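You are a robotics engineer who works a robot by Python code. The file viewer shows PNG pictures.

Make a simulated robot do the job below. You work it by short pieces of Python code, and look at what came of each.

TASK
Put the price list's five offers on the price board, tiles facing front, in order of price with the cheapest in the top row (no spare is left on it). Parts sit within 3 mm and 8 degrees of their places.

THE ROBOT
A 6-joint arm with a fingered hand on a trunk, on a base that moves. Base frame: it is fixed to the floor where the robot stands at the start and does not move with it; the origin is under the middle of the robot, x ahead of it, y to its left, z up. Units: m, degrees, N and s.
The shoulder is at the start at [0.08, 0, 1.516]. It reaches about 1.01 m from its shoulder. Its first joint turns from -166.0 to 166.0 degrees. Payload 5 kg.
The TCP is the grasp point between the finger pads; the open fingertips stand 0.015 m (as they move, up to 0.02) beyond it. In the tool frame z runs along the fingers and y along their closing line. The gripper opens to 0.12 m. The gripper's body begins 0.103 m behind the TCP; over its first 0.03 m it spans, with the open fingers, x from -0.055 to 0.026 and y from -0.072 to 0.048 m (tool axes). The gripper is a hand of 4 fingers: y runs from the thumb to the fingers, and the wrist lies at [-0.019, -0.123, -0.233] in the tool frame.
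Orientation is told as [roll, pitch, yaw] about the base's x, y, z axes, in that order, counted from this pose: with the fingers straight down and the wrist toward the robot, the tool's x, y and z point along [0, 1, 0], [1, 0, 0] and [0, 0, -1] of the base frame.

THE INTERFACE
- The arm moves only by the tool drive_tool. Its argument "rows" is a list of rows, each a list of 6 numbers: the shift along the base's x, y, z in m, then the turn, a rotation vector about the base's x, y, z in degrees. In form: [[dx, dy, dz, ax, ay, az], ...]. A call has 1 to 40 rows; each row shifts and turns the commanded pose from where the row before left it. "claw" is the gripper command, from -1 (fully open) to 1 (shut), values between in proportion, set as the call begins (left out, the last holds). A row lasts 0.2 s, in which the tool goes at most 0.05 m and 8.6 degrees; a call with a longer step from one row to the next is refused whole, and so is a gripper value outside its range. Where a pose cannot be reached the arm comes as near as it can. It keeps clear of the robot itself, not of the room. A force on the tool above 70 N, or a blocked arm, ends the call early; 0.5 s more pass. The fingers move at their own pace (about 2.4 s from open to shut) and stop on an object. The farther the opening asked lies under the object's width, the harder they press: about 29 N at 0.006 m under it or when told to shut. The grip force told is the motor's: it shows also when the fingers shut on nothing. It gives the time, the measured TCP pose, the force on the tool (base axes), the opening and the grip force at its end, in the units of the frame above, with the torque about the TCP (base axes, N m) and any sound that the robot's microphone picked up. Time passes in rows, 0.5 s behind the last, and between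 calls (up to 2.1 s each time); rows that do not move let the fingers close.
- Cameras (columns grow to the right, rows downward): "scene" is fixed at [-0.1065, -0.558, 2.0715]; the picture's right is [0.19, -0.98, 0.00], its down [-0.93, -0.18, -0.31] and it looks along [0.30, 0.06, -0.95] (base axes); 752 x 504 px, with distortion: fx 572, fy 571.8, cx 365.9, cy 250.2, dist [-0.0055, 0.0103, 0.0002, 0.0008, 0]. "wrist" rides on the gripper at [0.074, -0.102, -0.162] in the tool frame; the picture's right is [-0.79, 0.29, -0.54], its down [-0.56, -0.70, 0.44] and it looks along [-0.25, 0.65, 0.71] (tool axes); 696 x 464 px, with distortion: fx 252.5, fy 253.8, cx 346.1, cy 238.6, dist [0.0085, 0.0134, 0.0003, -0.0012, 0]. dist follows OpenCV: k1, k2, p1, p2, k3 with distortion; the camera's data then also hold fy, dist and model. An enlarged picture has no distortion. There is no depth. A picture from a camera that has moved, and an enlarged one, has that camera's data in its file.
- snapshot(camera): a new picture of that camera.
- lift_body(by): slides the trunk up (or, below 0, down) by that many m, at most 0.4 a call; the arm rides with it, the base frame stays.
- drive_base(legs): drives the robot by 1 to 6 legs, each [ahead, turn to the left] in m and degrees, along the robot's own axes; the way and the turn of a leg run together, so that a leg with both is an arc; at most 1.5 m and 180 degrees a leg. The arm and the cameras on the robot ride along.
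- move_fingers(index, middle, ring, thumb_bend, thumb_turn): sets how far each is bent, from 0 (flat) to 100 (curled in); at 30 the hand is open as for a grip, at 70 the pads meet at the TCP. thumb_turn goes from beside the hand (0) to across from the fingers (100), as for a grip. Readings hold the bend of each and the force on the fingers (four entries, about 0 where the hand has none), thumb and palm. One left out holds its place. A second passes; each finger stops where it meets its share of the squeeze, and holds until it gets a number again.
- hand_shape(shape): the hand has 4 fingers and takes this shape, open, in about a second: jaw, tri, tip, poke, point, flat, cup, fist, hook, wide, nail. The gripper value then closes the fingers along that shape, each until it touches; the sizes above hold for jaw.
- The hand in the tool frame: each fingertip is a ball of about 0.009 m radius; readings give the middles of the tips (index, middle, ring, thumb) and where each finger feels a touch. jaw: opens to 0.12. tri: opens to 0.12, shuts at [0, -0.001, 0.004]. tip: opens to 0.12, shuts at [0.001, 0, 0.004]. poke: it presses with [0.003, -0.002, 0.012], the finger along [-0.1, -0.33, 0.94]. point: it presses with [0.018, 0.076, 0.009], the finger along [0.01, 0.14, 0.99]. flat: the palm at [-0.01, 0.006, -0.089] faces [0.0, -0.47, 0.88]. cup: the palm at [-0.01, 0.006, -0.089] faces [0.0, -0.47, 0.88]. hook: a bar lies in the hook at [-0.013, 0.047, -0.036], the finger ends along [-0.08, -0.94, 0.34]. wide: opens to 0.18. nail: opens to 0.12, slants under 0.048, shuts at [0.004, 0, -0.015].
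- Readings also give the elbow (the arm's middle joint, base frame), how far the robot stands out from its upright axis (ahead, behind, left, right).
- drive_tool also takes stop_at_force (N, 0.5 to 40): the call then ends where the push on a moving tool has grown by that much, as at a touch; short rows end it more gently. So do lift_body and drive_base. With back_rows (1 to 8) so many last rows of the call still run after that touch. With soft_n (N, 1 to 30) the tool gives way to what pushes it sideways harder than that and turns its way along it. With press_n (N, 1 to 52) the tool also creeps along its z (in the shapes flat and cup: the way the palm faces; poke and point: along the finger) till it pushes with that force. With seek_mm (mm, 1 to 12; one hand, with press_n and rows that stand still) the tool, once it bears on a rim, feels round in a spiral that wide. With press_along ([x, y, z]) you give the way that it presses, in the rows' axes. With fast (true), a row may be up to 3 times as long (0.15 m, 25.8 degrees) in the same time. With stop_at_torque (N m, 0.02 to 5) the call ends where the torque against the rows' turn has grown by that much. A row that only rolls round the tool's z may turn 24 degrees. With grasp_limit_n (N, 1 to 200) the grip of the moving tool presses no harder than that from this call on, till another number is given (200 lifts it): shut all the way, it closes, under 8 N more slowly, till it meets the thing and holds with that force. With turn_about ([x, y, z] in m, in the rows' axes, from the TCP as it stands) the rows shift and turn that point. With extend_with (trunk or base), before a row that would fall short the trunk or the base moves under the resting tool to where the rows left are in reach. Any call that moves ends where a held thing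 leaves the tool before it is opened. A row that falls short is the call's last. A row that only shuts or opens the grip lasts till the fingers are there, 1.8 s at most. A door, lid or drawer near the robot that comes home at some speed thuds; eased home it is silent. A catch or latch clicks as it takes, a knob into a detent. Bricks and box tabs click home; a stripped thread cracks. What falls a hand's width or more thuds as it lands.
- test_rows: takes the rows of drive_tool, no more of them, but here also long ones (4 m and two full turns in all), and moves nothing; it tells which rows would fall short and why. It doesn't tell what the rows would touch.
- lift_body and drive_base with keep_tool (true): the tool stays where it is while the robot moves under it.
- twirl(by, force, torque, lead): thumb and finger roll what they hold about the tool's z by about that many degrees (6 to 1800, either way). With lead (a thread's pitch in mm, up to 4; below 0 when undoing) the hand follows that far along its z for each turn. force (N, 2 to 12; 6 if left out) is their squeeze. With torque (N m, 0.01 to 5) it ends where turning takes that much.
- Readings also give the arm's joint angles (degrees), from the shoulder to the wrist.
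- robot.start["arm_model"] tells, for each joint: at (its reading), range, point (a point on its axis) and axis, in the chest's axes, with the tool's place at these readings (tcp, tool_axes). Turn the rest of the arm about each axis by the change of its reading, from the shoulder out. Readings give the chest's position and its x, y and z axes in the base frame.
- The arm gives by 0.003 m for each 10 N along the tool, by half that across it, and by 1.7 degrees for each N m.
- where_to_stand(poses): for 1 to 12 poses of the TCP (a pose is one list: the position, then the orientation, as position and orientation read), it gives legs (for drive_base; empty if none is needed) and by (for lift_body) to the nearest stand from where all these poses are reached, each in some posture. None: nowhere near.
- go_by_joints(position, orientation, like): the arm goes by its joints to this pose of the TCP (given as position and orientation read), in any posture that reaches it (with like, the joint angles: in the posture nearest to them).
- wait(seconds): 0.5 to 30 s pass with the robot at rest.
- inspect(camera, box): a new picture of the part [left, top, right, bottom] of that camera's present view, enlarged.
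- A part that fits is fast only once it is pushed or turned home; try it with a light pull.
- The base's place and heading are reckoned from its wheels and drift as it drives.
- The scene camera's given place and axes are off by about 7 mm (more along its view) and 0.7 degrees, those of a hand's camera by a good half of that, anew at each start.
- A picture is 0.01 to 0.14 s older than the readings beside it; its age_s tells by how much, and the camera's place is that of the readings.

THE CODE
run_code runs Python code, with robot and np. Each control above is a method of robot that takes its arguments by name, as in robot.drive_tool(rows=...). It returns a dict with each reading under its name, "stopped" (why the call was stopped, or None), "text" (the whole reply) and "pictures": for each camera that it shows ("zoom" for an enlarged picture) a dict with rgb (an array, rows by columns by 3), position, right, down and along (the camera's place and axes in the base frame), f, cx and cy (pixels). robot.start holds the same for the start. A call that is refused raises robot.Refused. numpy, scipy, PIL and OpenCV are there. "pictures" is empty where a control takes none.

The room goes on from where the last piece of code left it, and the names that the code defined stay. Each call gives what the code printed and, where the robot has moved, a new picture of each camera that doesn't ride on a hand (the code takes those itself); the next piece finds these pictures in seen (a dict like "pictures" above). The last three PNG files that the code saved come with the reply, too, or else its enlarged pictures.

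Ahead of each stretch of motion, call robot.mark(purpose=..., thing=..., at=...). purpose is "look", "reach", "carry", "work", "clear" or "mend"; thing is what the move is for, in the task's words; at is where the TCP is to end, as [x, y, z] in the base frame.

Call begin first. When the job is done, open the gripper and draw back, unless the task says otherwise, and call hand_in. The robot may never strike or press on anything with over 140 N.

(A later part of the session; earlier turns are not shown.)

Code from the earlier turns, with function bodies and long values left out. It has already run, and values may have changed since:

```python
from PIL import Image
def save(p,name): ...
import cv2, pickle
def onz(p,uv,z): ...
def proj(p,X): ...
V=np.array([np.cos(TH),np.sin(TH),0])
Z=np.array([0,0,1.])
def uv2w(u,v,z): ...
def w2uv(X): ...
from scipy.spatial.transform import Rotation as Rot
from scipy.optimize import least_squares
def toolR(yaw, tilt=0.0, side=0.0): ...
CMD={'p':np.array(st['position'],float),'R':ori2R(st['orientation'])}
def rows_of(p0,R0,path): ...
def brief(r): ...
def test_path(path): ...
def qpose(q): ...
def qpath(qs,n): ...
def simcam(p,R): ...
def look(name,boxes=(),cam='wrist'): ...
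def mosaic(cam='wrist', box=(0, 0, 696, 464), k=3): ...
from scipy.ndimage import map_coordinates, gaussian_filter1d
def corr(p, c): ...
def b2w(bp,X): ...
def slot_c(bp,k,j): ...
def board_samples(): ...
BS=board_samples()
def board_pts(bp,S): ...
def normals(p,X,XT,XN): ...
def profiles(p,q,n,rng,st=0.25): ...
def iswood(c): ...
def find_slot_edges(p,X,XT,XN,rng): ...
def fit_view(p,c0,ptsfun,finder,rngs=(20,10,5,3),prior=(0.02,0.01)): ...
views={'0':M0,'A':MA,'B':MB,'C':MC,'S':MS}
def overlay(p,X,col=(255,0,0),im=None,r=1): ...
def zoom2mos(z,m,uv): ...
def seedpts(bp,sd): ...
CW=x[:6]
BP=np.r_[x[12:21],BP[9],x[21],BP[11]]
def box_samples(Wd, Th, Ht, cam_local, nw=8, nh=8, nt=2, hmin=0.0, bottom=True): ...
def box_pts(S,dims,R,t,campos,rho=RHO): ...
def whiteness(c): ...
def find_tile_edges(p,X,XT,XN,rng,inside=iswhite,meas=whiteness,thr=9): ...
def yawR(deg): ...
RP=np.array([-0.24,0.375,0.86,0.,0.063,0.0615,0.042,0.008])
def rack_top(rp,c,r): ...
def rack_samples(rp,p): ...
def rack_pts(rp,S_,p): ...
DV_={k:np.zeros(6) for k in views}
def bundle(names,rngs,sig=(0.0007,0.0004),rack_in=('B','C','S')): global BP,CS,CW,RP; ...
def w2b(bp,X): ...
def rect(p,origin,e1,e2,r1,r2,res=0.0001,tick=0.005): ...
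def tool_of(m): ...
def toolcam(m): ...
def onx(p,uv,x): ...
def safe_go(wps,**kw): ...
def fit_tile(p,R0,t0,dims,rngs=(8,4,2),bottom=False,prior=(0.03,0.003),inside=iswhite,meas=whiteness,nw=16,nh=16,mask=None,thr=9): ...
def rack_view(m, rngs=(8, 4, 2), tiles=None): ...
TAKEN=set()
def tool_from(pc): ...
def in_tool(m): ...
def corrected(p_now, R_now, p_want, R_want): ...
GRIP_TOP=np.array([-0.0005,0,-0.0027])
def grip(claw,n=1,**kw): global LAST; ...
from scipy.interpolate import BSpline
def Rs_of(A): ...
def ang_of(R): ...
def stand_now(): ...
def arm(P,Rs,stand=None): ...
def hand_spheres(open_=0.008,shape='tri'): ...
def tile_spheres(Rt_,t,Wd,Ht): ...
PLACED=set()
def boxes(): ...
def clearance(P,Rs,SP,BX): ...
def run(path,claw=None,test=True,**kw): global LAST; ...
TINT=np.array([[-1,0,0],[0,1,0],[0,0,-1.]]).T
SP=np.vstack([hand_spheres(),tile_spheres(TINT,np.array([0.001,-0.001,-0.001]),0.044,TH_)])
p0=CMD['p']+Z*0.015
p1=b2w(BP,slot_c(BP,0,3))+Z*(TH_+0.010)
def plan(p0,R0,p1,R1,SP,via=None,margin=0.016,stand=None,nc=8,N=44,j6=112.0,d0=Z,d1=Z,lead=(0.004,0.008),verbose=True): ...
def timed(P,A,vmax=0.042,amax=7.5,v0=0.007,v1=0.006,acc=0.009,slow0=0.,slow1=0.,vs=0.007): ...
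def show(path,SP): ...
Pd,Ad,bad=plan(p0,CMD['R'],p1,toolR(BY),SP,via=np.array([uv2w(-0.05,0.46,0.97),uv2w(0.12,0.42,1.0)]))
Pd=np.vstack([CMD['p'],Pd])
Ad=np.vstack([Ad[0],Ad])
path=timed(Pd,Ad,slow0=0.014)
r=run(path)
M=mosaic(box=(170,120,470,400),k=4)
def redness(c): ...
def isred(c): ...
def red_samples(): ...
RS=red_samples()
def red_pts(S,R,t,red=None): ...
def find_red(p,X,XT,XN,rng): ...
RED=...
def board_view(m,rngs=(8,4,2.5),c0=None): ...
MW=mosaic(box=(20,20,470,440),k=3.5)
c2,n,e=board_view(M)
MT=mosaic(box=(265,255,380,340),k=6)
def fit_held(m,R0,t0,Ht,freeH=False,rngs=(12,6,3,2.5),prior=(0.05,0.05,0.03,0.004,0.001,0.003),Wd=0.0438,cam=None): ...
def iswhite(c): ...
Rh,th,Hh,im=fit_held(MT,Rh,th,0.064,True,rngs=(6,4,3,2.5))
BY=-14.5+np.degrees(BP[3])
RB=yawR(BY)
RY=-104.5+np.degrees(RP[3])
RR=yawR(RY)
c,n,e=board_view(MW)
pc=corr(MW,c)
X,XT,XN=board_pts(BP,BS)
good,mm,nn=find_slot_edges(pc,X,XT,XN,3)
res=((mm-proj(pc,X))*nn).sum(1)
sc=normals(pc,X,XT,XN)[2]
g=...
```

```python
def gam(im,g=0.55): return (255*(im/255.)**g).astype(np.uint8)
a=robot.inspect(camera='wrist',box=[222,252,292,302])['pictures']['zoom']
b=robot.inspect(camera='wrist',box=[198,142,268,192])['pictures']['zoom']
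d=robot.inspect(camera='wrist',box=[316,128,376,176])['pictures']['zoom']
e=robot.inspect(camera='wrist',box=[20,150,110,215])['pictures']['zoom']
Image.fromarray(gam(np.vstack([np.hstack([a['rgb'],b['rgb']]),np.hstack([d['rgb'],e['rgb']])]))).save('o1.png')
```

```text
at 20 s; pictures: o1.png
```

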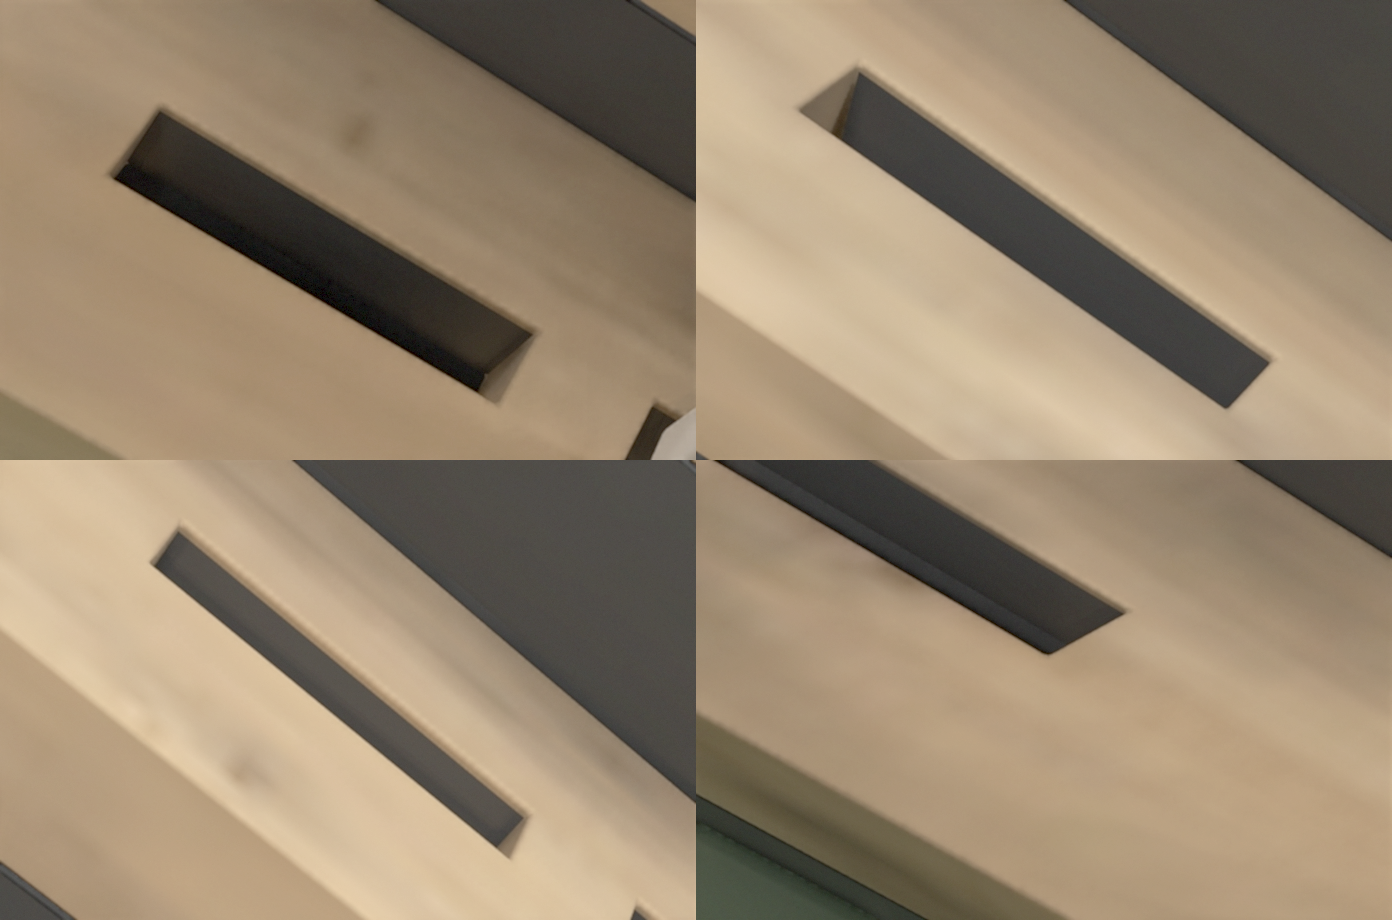

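```python
cE=CW+DV_['E']
def on_step(z_,uv,k): return w2b(BP,onz(corr(z_,cE),uv,BP[2]+k*BP[5]))*1000
print('slot(1,1)',on_step(b,[(798-696,108),(859-696,63),(1277-696,358),(1228-696,409)],1)-slot_c(BP,1,1)*1000)
print('slot(0,2)',on_step(a,[(109,179),(160,103),(540,331),(499,407)],0)-slot_c(BP,0,2)*1000)
print('slot(2,2)',on_step(d,[(149,562-460),(180,522-460),(531,811-460),(511,859-460)],2)-slot_c(BP,2,2)*1000)
ims=[rect(corr(z_,cE),b2w(BP,slot_c(BP,k,j)),RB[:,0],RB[:,1],(-0.027,0.027),(-0.008,0.008),res=0.00005,tick=0.002) for z_,k,j in((a,0,2),(b,1,1),(d,2,2))]
Image.fromarray(gam(np.vstack(ims))).save('o1.png')
```

```text
slot(1,1) [[-22.511   -4.3379   0.    ]
 [-22.5002   4.6146   0.    ]
 [ 22.8431   4.7473   0.    ]
 [ 22.7442  -4.4195   0.    ]]
slot(0,2) [[-22.2405  -4.8483   0.    ]
 [-22.6821   4.7779   0.    ]
 [ 22.7446   4.7426   0.    ]
 [ 22.8826  -4.7943   0.    ]]
slot(2,2) [[-22.6028  -4.4799  -0.    ]
 [-22.5889   4.5689  -0.    ]
 [ 22.6613   4.8973  -0.    ]
 [ 22.8812  -4.445   -0.    ]]
at 20 s; pictures: o1.png
```

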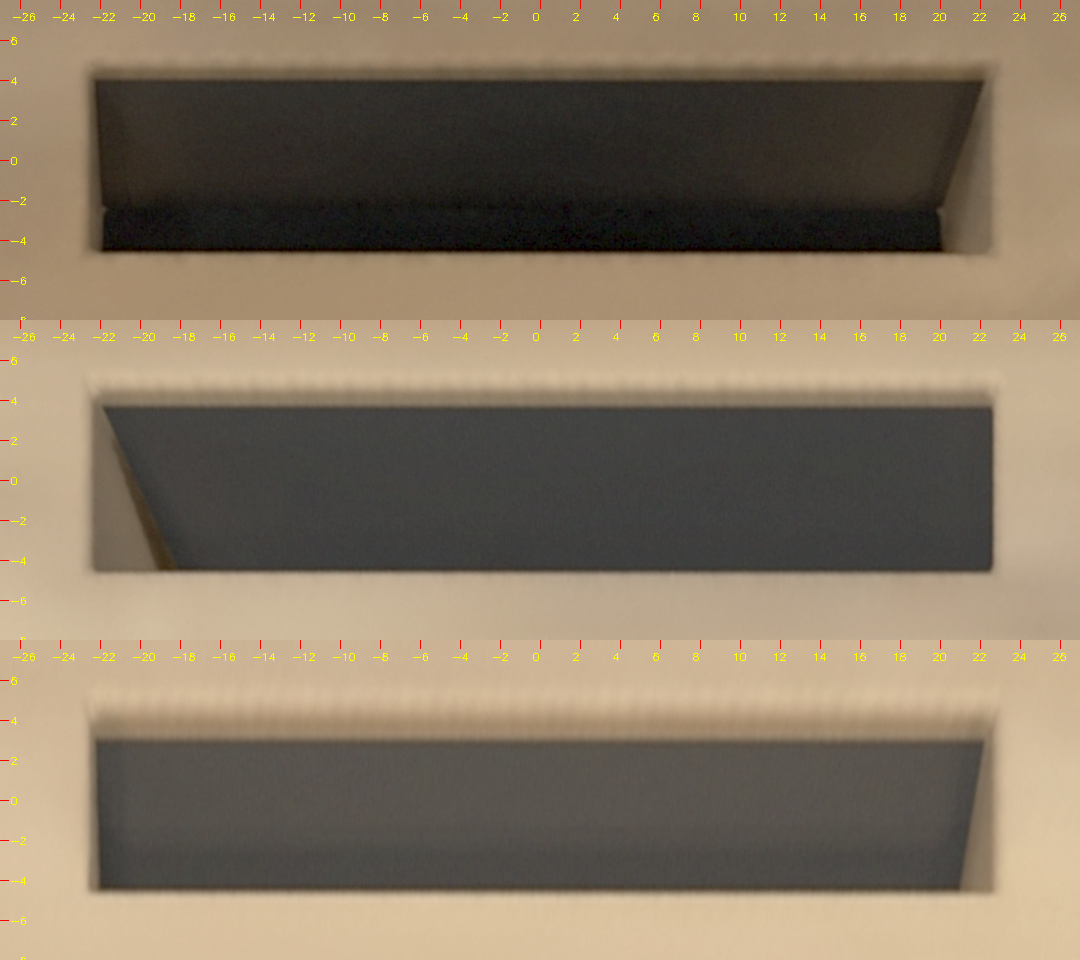

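```python
def board_pts(bp,S):
    k=S[:,0]; j=S[:,1].astype(int); uc=np.array([bp[6],0,bp[7],bp[8]])[j]; L=np.where(j==0,bp[10],bp[9])
    X=np.c_[uc+S[:,2]*L/2,k*bp[4]+S[:,3]*bp[11]/2,k*bp[5]-0.00093*(S[:,5]==1)]
    Tn=np.c_[S[:,5],-S[:,4],0*k]; No=np.c_[S[:,4],S[:,5],0*k]
    return b2w(bp,X),b2w(bp,X+Tn*0.001),b2w(bp,X+No*0.001)
bundle(list(views),(3,2),rack_in=('B','C','S','D'))
BY=-14.5+np.degrees(BP[3]); RB=yawR(BY); RY=-104.5+np.degrees(RP[3]); RR=yawR(RY)
MG=M_grip=None
def tile_vs_slot(pc,Rh,th,Ht,k,j):
    p_,R_=tool_from(pc); Rw=R_@Rh; bot=p_+R_@(th-Rh[:,2]*Ht)
    e=w2b(BP,bot)-slot_c(BP,k,j); rv=np.degrees(Rot.from_matrix(RB.T@Rw).as_rotvec())
    print('tile foot vs slot (mm)',(e*1000).round(2),'rot',rv.round(2),'| tool-cmd',(w2uv(p_-CMD['p'])*1000).round(2),np.degrees(Rot.from_matrix(R_@CMD['R'].T).as_rotvec()).round(2))
    return p_,R_,e,rv
c,n,e=board_view(MW); pc=corr(MW,c); print(n,e)
for zt,sg in((-0.0009,0.0002),(-0.0009,0.003)):
    Rh,th,Hh,im=fit_held(MT,Rh,np.array([0.0012,0.001,zt]),0.065,True,rngs=(4,3,2.5),prior=(0.05,0.05,0.05,0.004,0.003,sg))
    tile_vs_slot(pc,Rh,th,Hh,0,3)
Rh,th,Hh,im=fit_held(MT,Rh,np.array([0.0012,0.001,-0.0009]),0.065,False,rngs=(4,3,2.5),prior=(0.05,0.05,0.05,0.004,0.003,0.0003)); tile_vs_slot(pc,Rh,th,Hh,0,3)
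```

```text
0 [-0.022  0.005  0.003] [ 0.13 -0.04  0.36]
A [ 0.006 -0.025  0.036] [-0.61 -0.14 -0.03]
B [0.021 0.048 0.016] [-0.1  -0.45 -0.19]
C [ 0.01  -0.052 -0.024] [-0.34  0.52 -0.09]
D [-0.016  0.008  0.027] [ 0.03 -0.27  0.55]
E [ 0.003  0.017 -0.061] [ 0.84  0.37 -0.62]
0 b 319 0.1 | A b 299 0.13 | B b 221 0.31 | B r 97 0.08 | C b 180 0.15 | C r 211 0.09 | S b 369 0.07 | S r 218 0.08 | D b 16 0.55 | D r 114 0.13 | E b 176 0.22 | 
CW [ 0.0808  0.1818 -0.1939] [-4.1173 -0.4496 -2.0494] CS [0.3502 0.0923 0.1223] [-3.8256 -3.3168  4.9218]
BP [ 298.1   339.6   806.22   -6.04   55.96   49.83 -151.54   71.83  131.62   45.05  130.8     9.33] -0.34593771273127
RP [-252.13  383.85  848.06   -5.07   63.84   62.81   43.76    7.83] -0.29068647425581173
187 0.2181404681332859
held: rot [-2.26  0.28  2.19] top [ 1.27  1.07 -0.83] H 65.55 n 78 37 res 0.21
tile foot vs slot (mm) [-0.62 -5.23 10.13] rot [-2.15  0.21  2.12] | tool-cmd [ 0.73 -3.4  -2.92] [-0.09 -0.09  0.01]
held: rot [-2.51  0.37  2.22] top [0.97 1.71 0.13] H 65.45 n 78 37 res 0.20
tile foot vs slot (mm) [-0.42 -4.88  9.28] rot [-2.4   0.31  2.15] | tool-cmd [ 0.73 -3.4  -2.92] [-0.09 -0.09  0.01]
held: rot [-2.54  0.45  2.42] top [ 1.13  1.39 -0.42] H 65.00 n 78 37 res 0.32
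tile foot vs slot (mm) [-0.66 -5.22 10.28] rot [-2.43  0.38  2.35] | tool-cmd [ 0.73 -3.4  -2.92] [-0.09 -0.09  0.01]
at 20 s; pictures: none, as the robot has not moved
```

```python
TH_=0.0656
def want_pose(Rh,th,Ht,k,j,h,off=(0,0)):
    Rw=RB@Rh.T; foot=b2w(BP,slot_c(BP,k,j)+[off[0],off[1],h])
    return foot-Rw@(th-Rh[:,2]*Ht),Rw
Rh,th,Hh,im=fit_held(MT,Rh,np.array([0.0012,0.001,-0.0007]),TH_,False,rngs=(4,3,2.5),prior=(0.05,0.05,0.05,0.004,0.003,0.0003))
p_,R_,e,rv=tile_vs_slot(pc,Rh,th,TH_,0,3)
tgt=corrected(p_,R_,*want_pose(Rh,th,TH_,0,3,0.002))
r=safe_go([tgt],step=0.008,nmin=2)
def measure(k,j,Rh,th,zs=0.0003,Ht=None):
    global MW,MT,pc,IM
    MW=mosaic(box=(20,20,470,440),k=3.5); MT=mosaic(box=(265,255,380,340),k=6)
    c,n,e=board_view(MW); pc=corr(MW,c); print('board n',n,'res %.2f'%e,end=' ')
    Rh,th,_,IM=fit_held(MT,Rh,th,TH_,False,rngs=(12,6,3,2.5),prior=(0.05,0.05,0.05,0.004,0.003,zs))
    return (Rh,th,*tile_vs_slot(pc,Rh,th,TH_,k,j))
Rh,th,p_,R_,e,rv=measure(0,3,Rh,th)
Image.fromarray(gam(cv2.resize(MT['rgb'],None,fx=1.5,fy=1.5,interpolation=cv2.INTER_CUBIC),0.7)).save('o1.png')
```

```text
held: rot [-2.3   0.3   2.21] top [ 1.19  1.24 -0.57] H 65.60 n 78 37 res 0.19
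tile foot vs slot (mm) [-0.55 -5.11  9.82] rot [-2.19  0.23  2.14] | tool-cmd [ 0.73 -3.4  -2.92] [-0.09 -0.09  0.01]
t 20.4 uvz [0.4308 0.34   0.876 ] ori [-0.2, -2.2, -17.3] F [0.0, 0.1, -0.8] grip 0.0025 9.8 ff [5.5, 3.6, 0.0, 0.0, 9.1, 0.0] stop None q [88.8, 14.7, 0.0, 77.1, 37.5, -79.8, -74.6] chest z 1.5159
board n 170 res 0.21 held: rot [-2.36  0.32  2.27] top [ 1.15  1.34 -0.44] H 65.60 n 75 37 res 0.18
tile foot vs slot (mm) [-0.72 -0.05  1.82] rot [-0.26  0.17 -0.06] | tool-cmd [ 0.17 -3.27 -2.97] [ 0.1   0.06 -0.12]
at 20 s; pictures: scene, o1.png
```

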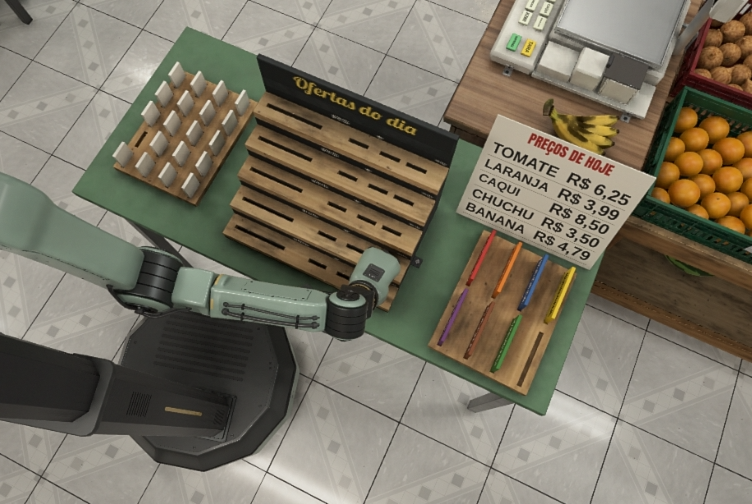

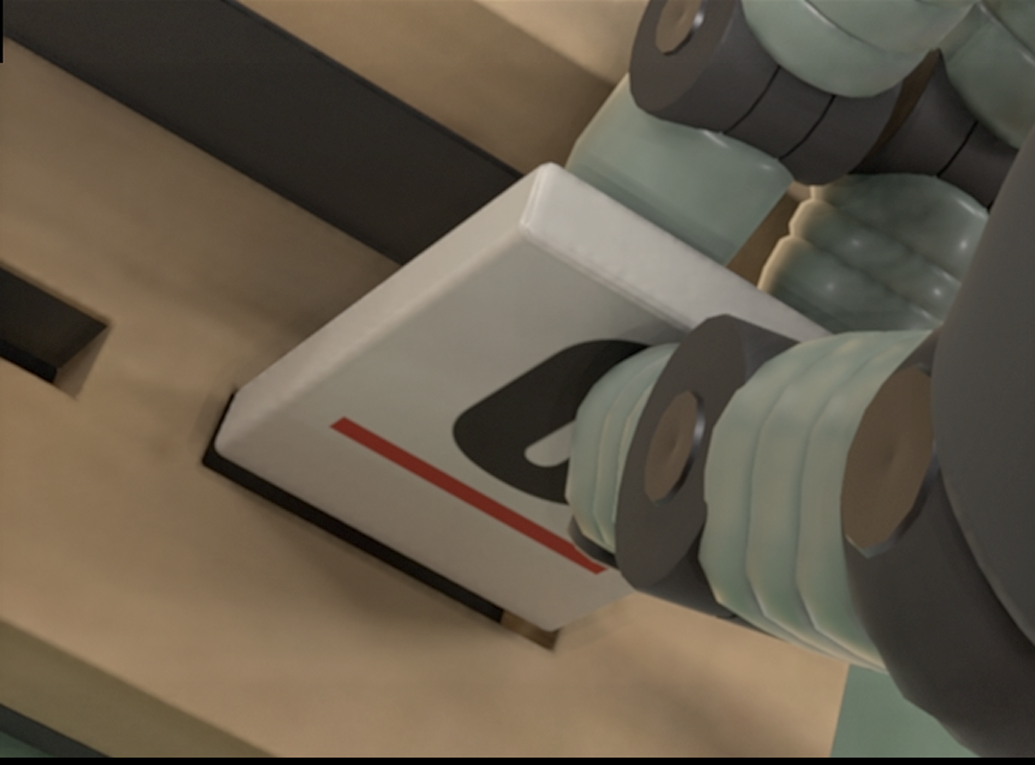

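```python
t1=corrected(p_,R_,*want_pose(Rh,th,TH_,0,3,0.001))
path=[t1]+[(t1[0]-Z*d_,t1[1]) for d_ in(0.002,0.005,0.008,0.010)]
r=run(path,stop_at_force=4); print(r['text'])
Rh,th,p_,R_,e,rv=measure(0,3,Rh,th)
Image.fromarray(gam(cv2.resize(MT['rgb'],None,fx=1.5,fy=1.5,interpolation=cv2.INTER_CUBIC),0.7)).save('o1.png')
```

```text
t 21.7 uvz [0.4321 0.3402 0.8649] ori [-0.2, -2.2, -17.3] F [-0.1, -0.7, 0.1] grip 0.0025 10.2 ff [5.5, 3.8, 0.1, 0.0, 9.1, 0.1] stop None q [88.8, 14.8, 0.0, 75.3, 37.7, -78.4, -75.6] chest z 1.516
clock: 21.7
position: [0.2212, -0.5035, 0.8649]
orientation: [-0.2, -2.2, -17.3]
force: [-0.1, -0.7, 0.1]
moment: [-0.03, 0.0, 0.02]
grip_width: 0.0025
finger_force: 10.2
shape: tri
bend: [69.0, 69.0, 100.0, 68.0, 100.0]
finger forces: [5.5, 3.8, 0.1, 0.0, 9.1, 0.1]
fingertips: [[0.0107, 0.0094, 0.0047], [-0.0119, 0.0094, 0.005], [-0.034, -0.0047, -0.0782], [0.0018, -0.0126, 0.0033]]
touch: [[0.0112, 0.0019, 0.0041], [-0.0123, 0.0034, 0.0038], -, [0.0012, -0.0045, 0.0043]]
joint angles: [88.8, 14.8, 0.0, 75.3, 37.7, -78.4, -75.6]
elbow: [0.0819, -0.141, 1.1316]
joints allow a turn about the tool's z of: [210.0, -80.0]
trunk travel left (down, up): [-0.795, 0.045]
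robot x, y, heading: [-0.0002, -0.003, -0.2]
stands out: [0.296, 0.296, 0.338, 0.566]
chest position: [-0.0, 0.0002, 1.516]
chest axes: [[1.0, 0.0, 0.0], [0.0, 1.0, 0.0002], [0.0, -0.0002, 1.0]]
board n 164 res 0.22 held: rot [-2.4  -0.19  2.19] top [ 1.21  1.35 -0.41] H 65.60 n 46 36 res 0.15
tile foot vs slot (mm) [-0.24  0.51 -8.19] rot [-0.28 -0.38 -0.13] | tool-cmd [-0.45 -2.45 -2.14] [ 0.28  0.25 -0.16]
at 22 s; pictures: scene, o1.png
```

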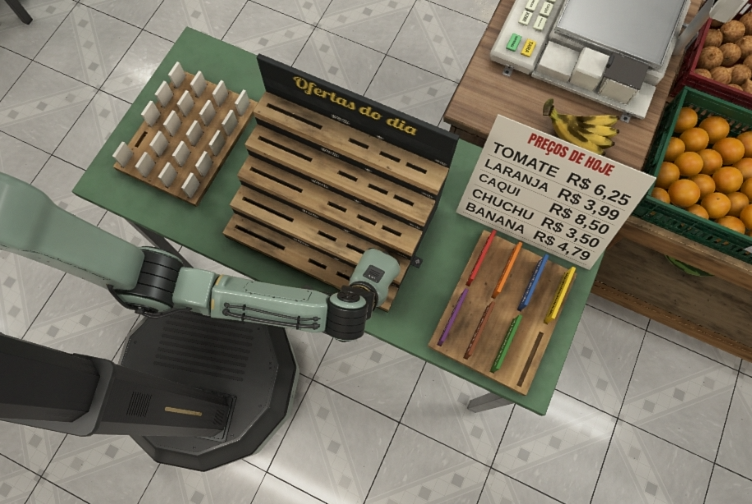

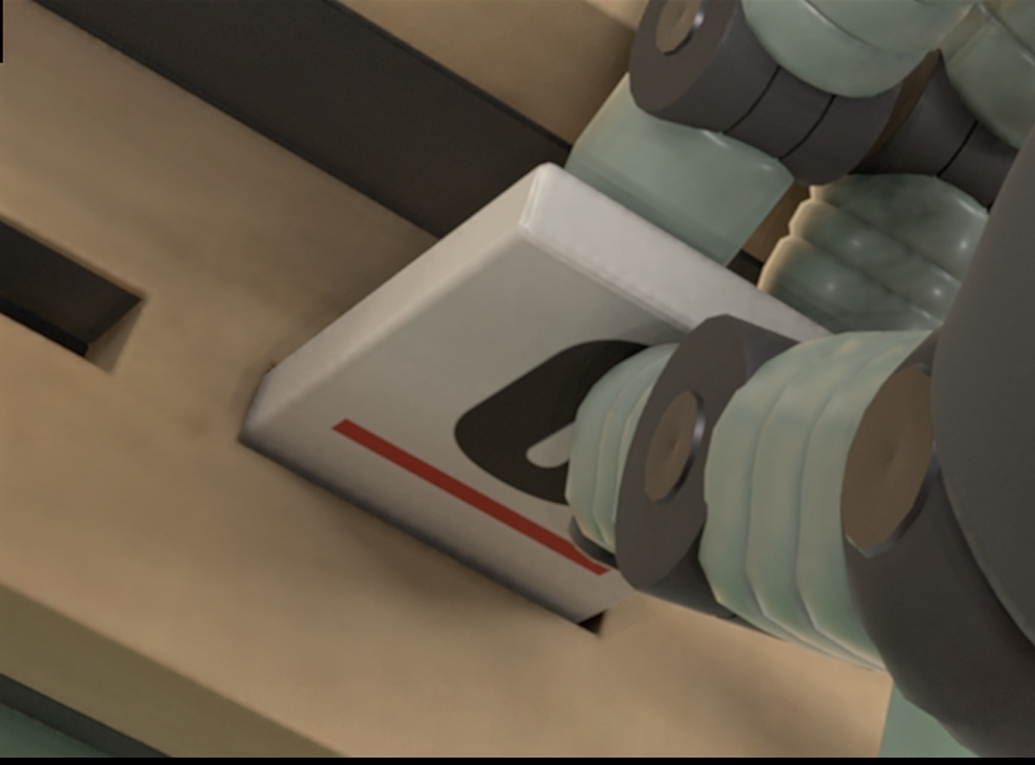

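```python
def claw_for(w): return 1-2*w/0.12
robot.mark(purpose='clear',thing='digit tile 0 (CAQUI 8,50)',at=[float(x) for x in CMD['p']])
r=grip(claw_for(0.014)); print(r['text'])
def seated(k,j,m=None,mt=None,h0=0.0486):
    global MW,MT,IM
    MW=m or mosaic(box=(20,20,470,440),k=3.5); MT=mt or mosaic(box=(255,245,385,350),k=6)
    c,n,e=board_view(MW); pc=corr(MT,c); t0=b2w(BP,slot_c(BP,k,j)+[0,0,h0])
    R,t,_,IM=fit_held(MT,RB,t0,0.045,False,rngs=(30,15,6,3,2.5),prior=(0.03,0.03,0.02,0.001,0.001,0.006),cam=pc)
    print('tile top vs slot',((w2b(BP,t)-slot_c(BP,k,j))*1000).round(2),'rot',np.degrees(Rot.from_matrix(RB.T@R).as_rotvec()).round(2))
seated(0,3)
Image.fromarray(gam(cv2.resize(IM,None,fx=1.5,fy=1.5,interpolation=cv2.INTER_CUBIC),0.7)).save('o1.png')
```

```text
t 22.9 uvz [0.4323 0.3398 0.8651] ori [-0.2, -2.2, -17.3] F [-1.5, 0.4, 1.0] grip 0.0116 0.1 ff [0.1, 2.4, 0.0, 0.0, 0.0, 0.0] stop None q [88.8, 14.8, 0.0, 75.2, 37.7, -78.3, -75.7] chest z 1.516
  bend [65.0, 67.0, 100.0, 65.0, 100.0] tips [[0.0111, 0.0135, 0.0063], [-0.0113, 0.0155, 0.004], [-0.034, -0.0047, -0.0782], [-0.0006, -0.0184, 0.0039]]
clock: 22.9
position: [0.2207, -0.5036, 0.8651]
orientation: [-0.2, -2.2, -17.3]
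force: [-1.5, 0.4, 1.0]
mean force: [-0.47, -0.04, 0.38]
moment: [-0.03, -0.06, -0.01]
grip_width: 0.0116
finger_force: 0.1
shape: tri
bend: [65.0, 67.0, 100.0, 65.0, 100.0]
finger forces: [0.1, 2.4, 0.0, 0.0, 0.0, 0.0]
fingertips: [[0.0111, 0.0135, 0.0063], [-0.0113, 0.0155, 0.004], [-0.034, -0.0047, -0.0782], [-0.0006, -0.0184, 0.0039]]
touch: [-, [-0.0107, 0.0274, 0.0052], -, -]
joint angles: [88.8, 14.8, 0.0, 75.2, 37.7, -78.3, -75.7]
elbow: [0.0837, -0.1409, 1.1297]
joints allow a turn about the tool's z of: [210.0, -80.0]
trunk travel left (down, up): [-0.795, 0.045]
robot x, y, heading: [-0.0002, -0.003, -0.2]
stands out: [0.296, 0.296, 0.338, 0.566]
chest position: [-0.0004, 0.0005, 1.516]
chest axes: [[1.0, -0.0001, 0.0003], [0.0001, 1.0, 0.0], [-0.0003, 0.0, 1.0]]
held: rot [ 143.37 -108.76   -0.08] top [ 220.22 -501.43  856.11] H 45.00 n 65 33 res 0.06
tile top vs slot [ 0.6  -0.05 49.89] rot [-0.07 -0.01 -0.79]
at 23 s; pictures: scene, o1.png
```

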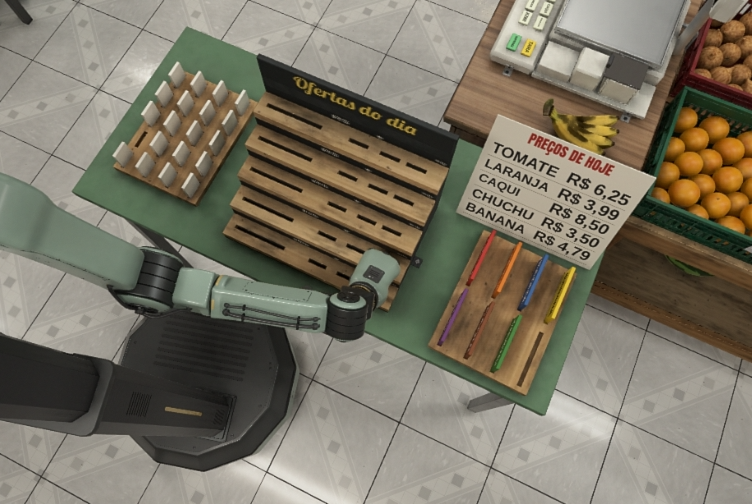

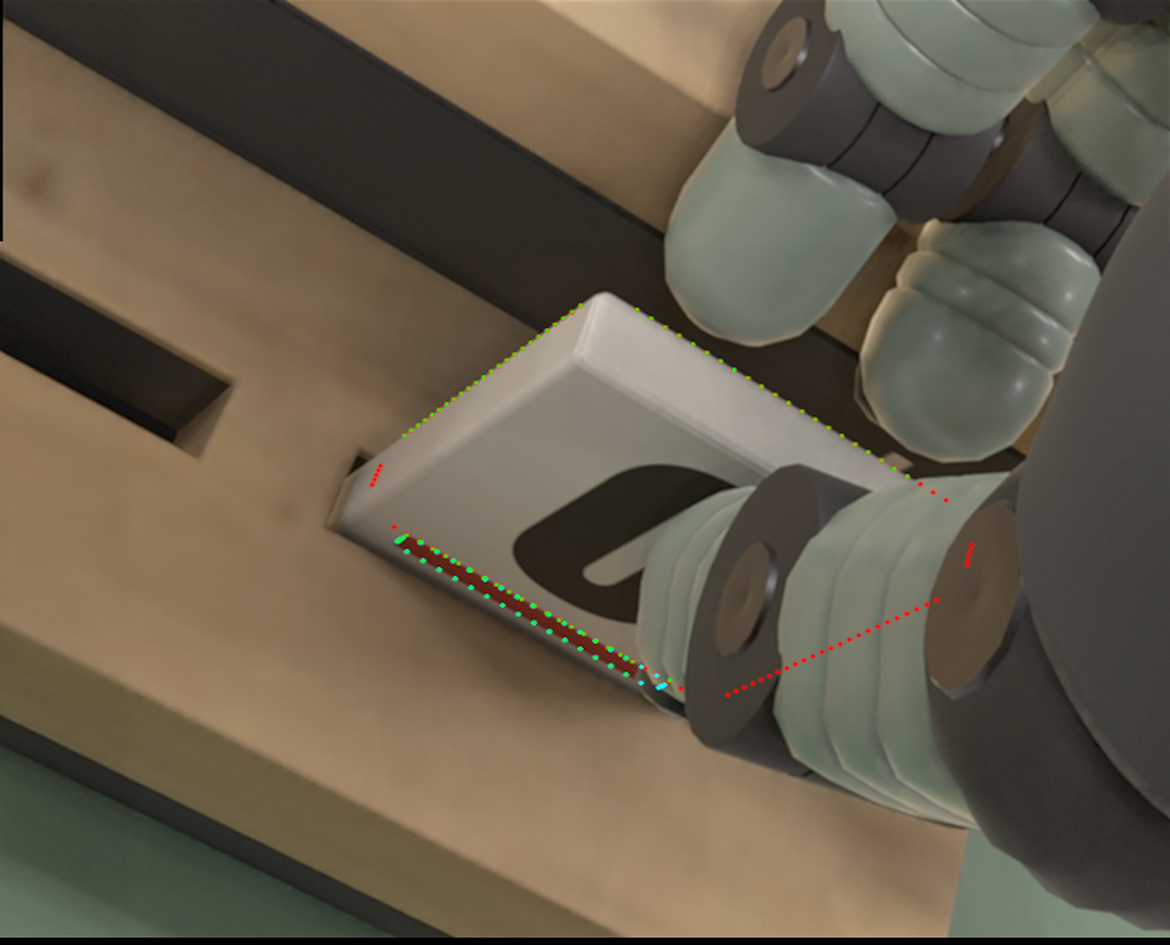

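```python
PLACED.add((0,3))
OFF_R=uv2w(0.0005,0.0,-0.003); OFF_B=uv2w(0.0,-0.003,-0.0026)
VIA=np.array([uv2w(-0.05,0.47,0.97),uv2w(0.12,0.43,1.0)])
HAND_ROT=Rh.copy(); HAND_T=th.copy()
def via_for(k,p_r):
    v=w2uv(p_r)[1]; vb=0.3396+0.056*k
    vm=max(0.43,min(0.5,(v+vb)/2)); zm=0.806+0.05*np.ceil((vm+0.03-0.3116)/0.056-1)+0.09
    return np.array([uv2w(-0.03,max(vm,(v+vm)/2),zm-0.03),uv2w(0.12,vm,zm)])
def reach(c,r_,k_from,name,lift=0.0):
    top=rack_top(RP,c,r_); Rw=toolR(RY); pg=top-Rw@GRIP_TOP
    robot.mark(purpose='reach',thing=name,at=[float(x) for x in pg])
    p0=CMD['p']+Z*lift; p1=pg+Z*0.021-OFF_R
    Pd,Ad,bad=plan(p0,CMD['R'],p1,Rw,hand_spheres(0.028),via=via_for(k_from,top)[::-1],margin=0.02)
    assert bad<0.004,bad
    if lift: Pd=np.vstack([CMD['p'],Pd]); Ad=np.vstack([Ad[0],Ad])
    return run(timed(Pd,Ad),claw=claw_for(0.028))
def look_rack(c,r_):
    global M,pc
    M=mosaic(box=(60,60,470,420),k=3.5); cc,n,e=rack_view(M); pc=corr(M,cc); p_,R_=tool_from(pc)
    print('rack n',n,'res %.2f'%e,'dc',((cc[3:]-CW[3:])*1000).round(1),'tile top in tool',(R_.T@(rack_top(RP,c,r_)-p_)*1000).round(2),'tool-cmd',(w2uv(p_-CMD['p'])*1000).round(2),np.degrees(Rot.from_matrix(R_@CMD['R'].T).as_rotvec()).round(2))
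    return p_,R_,n,e
r=run([(CMD['p']+Z*d_-V*d_*0.15,CMD['R']) for d_ in(0.004,0.012,0.02)])
r=reach(1,2,0,'digit tile 5')
p_,R_,n,e=look_rack(1,2); save(M,'m.png')
```

```text
t 23.9 uvz [0.4307 0.3376 0.8853] ori [-0.2, -2.2, -17.3] F [-0.2, 0.2, -0.5] grip 0.014 0.1 ff [0.0, 0.0, 0.0, 0.0, 0.1, 0.0] stop None q [89.0, 14.3, 0.0, 79.3, 37.3, -81.4, -73.7] chest z 1.5159
plan: len 0.69 worst short 0.0001 J2min -13 J6max 112.0 J1 -21..89 Dmax 0.653 zmax 0.975
t 28.5 uvz [-0.1878  0.5087  0.8701] ori [-0.1, -0.3, -104.8] F [0.0, -0.1, 0.3] grip 0.028 0.1 ff [0.1, 0.0, 0.0, 0.1, 0.0, 0.0] stop None q [-20.8, 18.5, 0.0, 71.2, -31.7, -110.6, 119.8] chest z 1.5159
rack n 147 res 0.13 dc [ 1.2  0.9 -0.6] tile top in tool [ 0.48 -0.07 19.25] tool-cmd [ 0.44 -0.95 -2.05] [-0.34  0.16 -0.13]
at 28 s; pictures: scene, m.png
```

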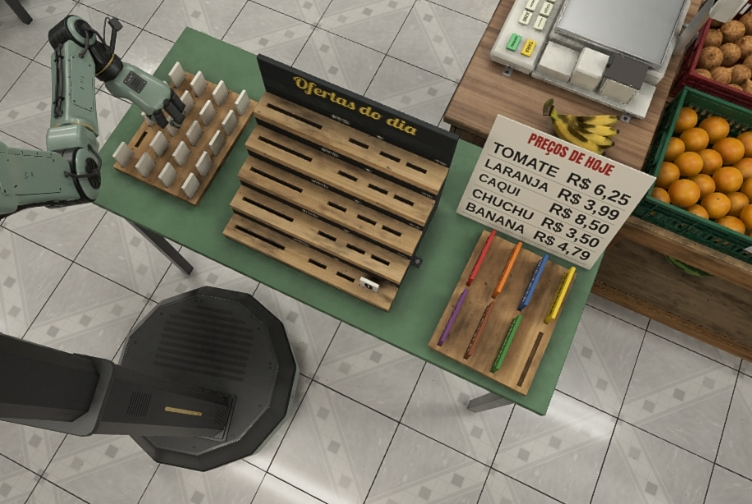

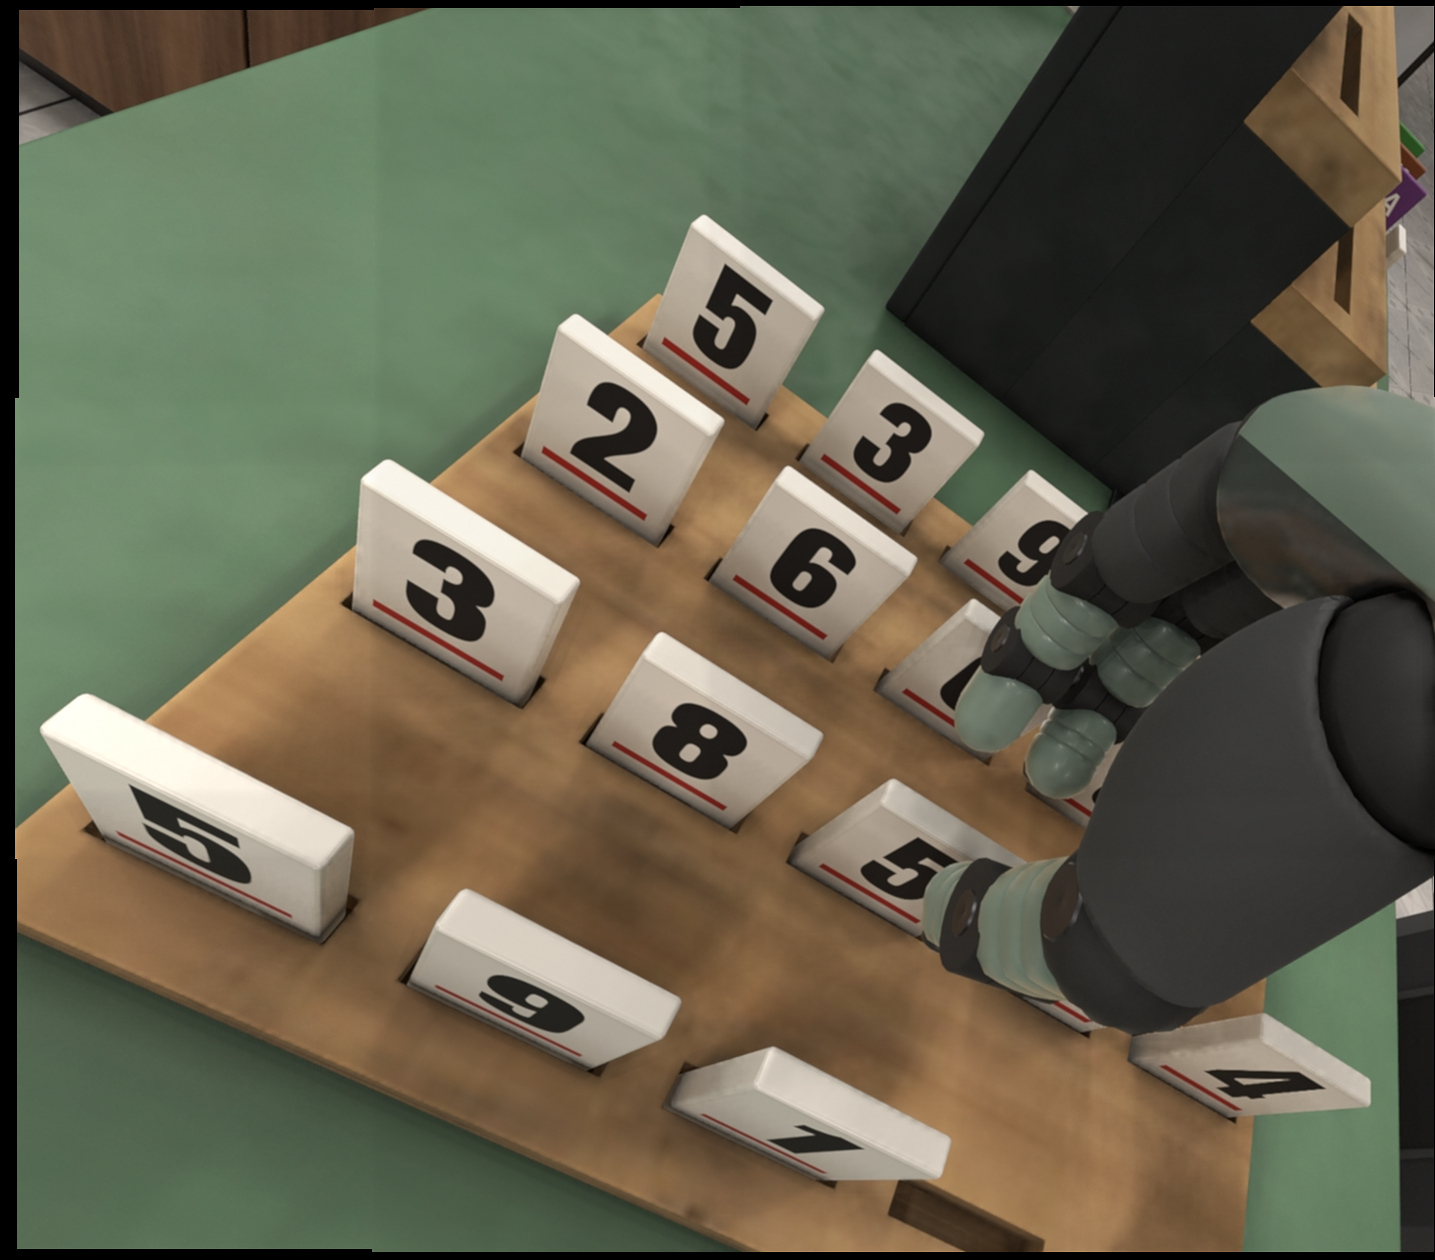

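```python
GRIP_TOP=np.array([0.0,0.001,-0.0012])
def pick(c,r_,p_,R_,Rw=None,force=10):
    global ZT,M
    Rw=toolR(RY-1.5,1.0) if Rw is None else Rw
    pw=rack_top(RP,c,r_)-Rw@GRIP_TOP
    tgt=corrected(p_,R_,pw,Rw); assert np.linalg.norm((tgt[0]-CMD['p'])[:2])<0.008
    safe_go([tgt],step=0.014,nmin=3)
    r=grip(1,grasp_limit_n=force)
    assert r['finger forces'][4]>0.6*force and r['grip_width']>0.001, 'no tile in the pinch'
    TAKEN.add((c,r_))
    M=mosaic(box=(60,60,470,420),k=3.5); cc,n,e=rack_view(M); p2,R2=tool_from(corr(M,cc)); t=R2.T@(rack_top(RP,c,r_)-p2)
    print('at grip: n',n,'res %.2f'%e,'top in tool',(t*1000).round(2)); ZT=t[2]
    return t
def carry(c,r_,k,j,name,t,h=0.005):
    Rh,th=HAND_ROT,np.array([t[0],HAND_T[1],t[2]+0.0003])
    p1,R1=want_pose(Rh,th,TH_,k,j,h); p1=p1-OFF_B
    robot.mark(purpose='carry',thing=name,at=[float(x) for x in want_pose(Rh,th,TH_,k,j,-0.007)[0]])
    SP=np.vstack([hand_spheres(),tile_spheres(Rh,th,0.044,0.066)])
    p0=CMD['p']+Z*0.014
    Pd,Ad,bad=plan(p0,CMD['R'],p1,R1,SP,via=via_for(k,rack_top(RP,c,r_))); assert bad<0.004,bad
    Pd=np.vstack([CMD['p'],Pd]); Ad=np.vstack([Ad[0],Ad])
    r=run(timed(Pd,Ad,slow0=0.012,slow1=0.004)); assert not r['stopped']
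    return measure(k,j,Rh,th)
t=pick(1,2,p_,R_)
Rh,th,p_,R_,e,rv=carry(1,2,0,2,'digit tile 5 (CAQUI 8,50)',t)
Image.fromarray(gam(cv2.resize(IM,None,fx=1.5,fy=1.5,interpolation=cv2.INTER_CUBIC),0.7)).save('o1.png')
```

```text
t 29.5 uvz [-0.1893  0.5085  0.848 ] ori [0.1, -0.9, -106.1] F [-0.3, 0.0, -0.5] grip 0.028 0.0 ff [0.0, 0.0, 0.0, 0.0, 0.0, 0.1] stop None q [-20.9, 19.8, 0.0, 65.7, -31.0, -107.8, 123.3] chest z 1.516
t 31.4 uvz [-0.1891  0.5081  0.8481] ori [0.0, -0.8, -106.1] F [-0.5, 0.5, 0.3] grip 0.0051 9.7 ff [4.2, 4.5, 0.2, 0.1, 8.6, 0.1] stop None q [-20.9, 19.7, 0.0, 65.8, -31.0, -107.8, 123.3] chest z 1.5159
  bend [68.0, 69.0, 99.0, 68.0, 100.0] tips [[0.0114, 0.011, 0.0051], [-0.0109, 0.0112, 0.0044], [-0.0329, -0.0079, -0.073], [0.0003, -0.0114, 0.0036]]
at grip: n 141 res 0.14 top in tool [ 0.03  0.73 -1.02]
plan: len 0.66 worst short 0.0001 J2min -13 J6max 112.0 J1 -21..87 Dmax 0.662 zmax 0.992
t 36.4 uvz [0.37   0.3395 0.879 ] ori [0.3, -2.4, -17.0] F [0.3, -0.8, 0.3] grip 0.004 10.3 ff [4.7, 3.8, 0.0, 0.0, 8.4, 0.0] stop None q [86.9, 6.3, 0.0, 88.6, 37.3, -81.6, -71.0] chest z 1.5159
board n 158 res 0.30 held: rot [-2.89 -1.99 -0.56] top [ 0.37  2.9  -0.66] H 65.60 n 79 38 res 0.12
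tile foot vs slot (mm) [0.61 0.51 5.32] rot [-0.53 -1.53 -2.74] | tool-cmd [-0.85 -3.4  -2.32] [ 0.19 -0.06  0.05]
at 36 s; pictures: scene, o1.png
```

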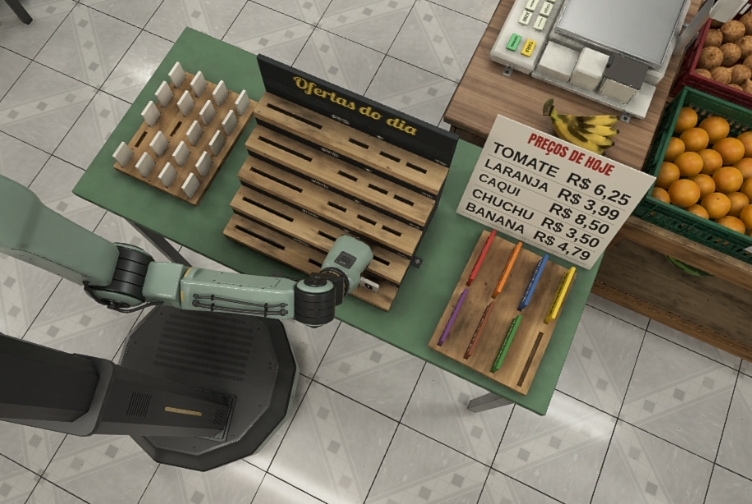

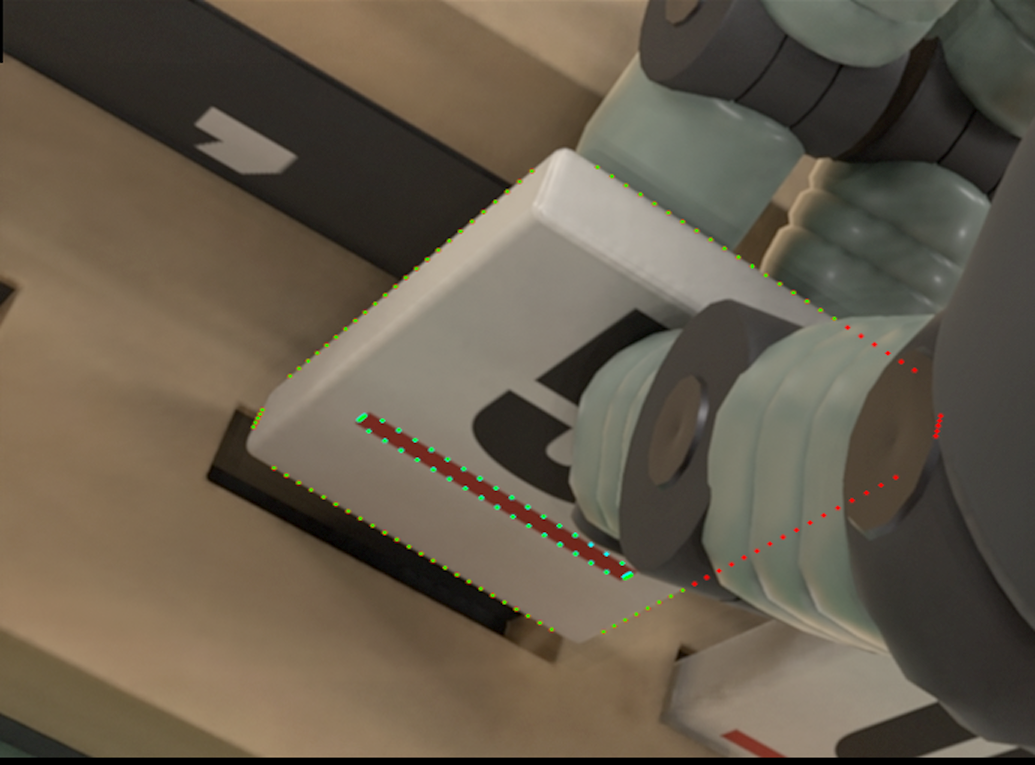

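```python
def insert(k,j,Rh,th,p_,R_,e,rv,depth=0.0075,meas=None,Ht=None,half=0.022):
    global OFF_B
    meas=meas or measure; Ht=Ht or TH_
    for it in range(3):
        big=max(abs(e[0]),abs(e[1]))*1000+np.abs(rv).max()*0.6*half/0.022
        if big<(1.3 if it==0 else 1.8) and e[2]<0.0075: break
        safe_go([corrected(p_,R_,*want_pose(Rh,th,Ht,k,j,0.002))],step=0.008,nmin=2)
        Rh,th,p_,R_,e,rv=meas(k,j,Rh,th)
    OFF_B=p_-CMD['p']
    t1=corrected(p_,R_,*want_pose(Rh,th,Ht,k,j,0.0012))
    path=([((CMD['p']+t1[0])/2*np.array([0,0,1])+t1[0]*np.array([1,1,0]),t1[1])] if e[2]>0.0035 else [])+[t1]+[(t1[0]-Z*d_,t1[1]) for d_ in(0.002,0.0052,depth+0.0012)]
    r=run(path,stop_at_force=4)
    Rh2,th2,p_,R_,e,rv=meas(k,j,Rh,th,0.001)
    ok=(not r['stopped']) and e[2]<-0.005
    return ok,Rh2,th2,p_,R_,e,rv
def release(k,j,name,w=0.011,check_=True):
    robot.mark(purpose='clear',thing=name,at=[float(x) for x in CMD['p']+Z*0.02-V*0.002])
    p,R=CMD['p'],CMD['R']
    r=run([(p,R)]+[(p+Z*d_-V*d_*0.1,R) for d_ in(0.003,0.011,0.02)],claw=claw_for(w))
    if check_: seated(k,j)
    PLACED.add((k,j))
def seated(k,j,h0=0.0499):
    global MW,MT,IM
    MW=mosaic(box=(20,20,470,440),k=3.5); MT=mosaic(box=(235,245,365,360),k=6)
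    c,n,e=board_view(MW); pc=corr(MT,c); t0=b2w(BP,slot_c(BP,k,j)+[0,0,h0])
    import io,contextlib
    with contextlib.redirect_stdout(io.StringIO()):
        R,t,_,IM=fit_held(MT,RB,t0,0.05,False,rngs=(20,10,5,3,2.5),prior=(0.03,0.03,0.02,0.001,0.001,0.006),cam=pc)
    e=(w2b(BP,t)-slot_c(BP,k,j))*1000
    print('SEATED? tile top vs slot',e.round(2),'rot',np.degrees(Rot.from_matrix(RB.T@R).as_rotvec()).round(2))
    return e
def pic(name='o1.png'): Image.fromarray(gam(cv2.resize(IM,None,fx=1.2,fy=1.2,interpolation=cv2.INTER_CUBIC),0.7)).save(name)
ok,Rh,th,p_,R_,e,rv=insert(0,2,Rh,th,p_,R_,e,rv)
if ok: release(0,2,'digit tile 5 (CAQUI 8,50)')
pic()
```

```text
t 37.2 uvz [0.3722 0.3398 0.875 ] ori [2.0, -2.8, -14.4] F [0.0, 0.2, -0.7] grip 0.0038 10.3 ff [4.6, 3.9, 0.0, 0.1, 8.4, 0.1] stop None q [87.6, 8.2, 0.0, 85.5, 38.7, -83.7, -73.5] chest z 1.516
board n 171 res 0.30 held: rot [-2.84 -2.02 -0.62] top [ 0.39  2.85 -0.72] H 65.60 n 71 38 res 0.16
tile foot vs slot (mm) [0.66 0.28 2.57] rot [-0.1  -0.01 -0.14] | tool-cmd [-0.2  -2.96 -1.81] [ 0.24  0.09 -0.03]
t 38.3 uvz [0.372  0.339  0.8639] ori [2.1, -2.8, -14.4] F [1.0, 0.7, -0.7] grip 0.0041 10.4 ff [4.8, 3.5, 0.1, 0.1, 8.3, 0.0] stop None q [87.6, 8.3, 0.0, 83.5, 38.8, -82.3, -74.7] chest z 1.5159
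board n 156 res 0.31 held: rot [-2.89 -1.93 -0.74] top [ 0.22  3.01 -0.47] H 65.60 n 47 38 res 0.16
tile foot vs slot (mm) [ 0.6  -0.34 -8.79] rot [-0.21  0.11 -0.29] | tool-cmd [ 0.36 -3.24 -2.84] [ 0.3   0.24 -0.2 ]
t 40.4 uvz [0.3709 0.3364 0.8846] ori [1.8, -2.8, -14.3] F [-0.2, -0.3, -0.1] grip 0.0101 0.1 ff [0.1, 0.0, 0.1, 0.1, 0.1, 0.0] stop None q [87.8, 8.0, 0.0, 87.2, 38.5, -85.0, -72.8] chest z 1.5159
SEATED? tile top vs slot [ 0.41  0.37 48.91] rot [-0.25  0.09  0.29]
at 40 s; pictures: scene, o1.png
```

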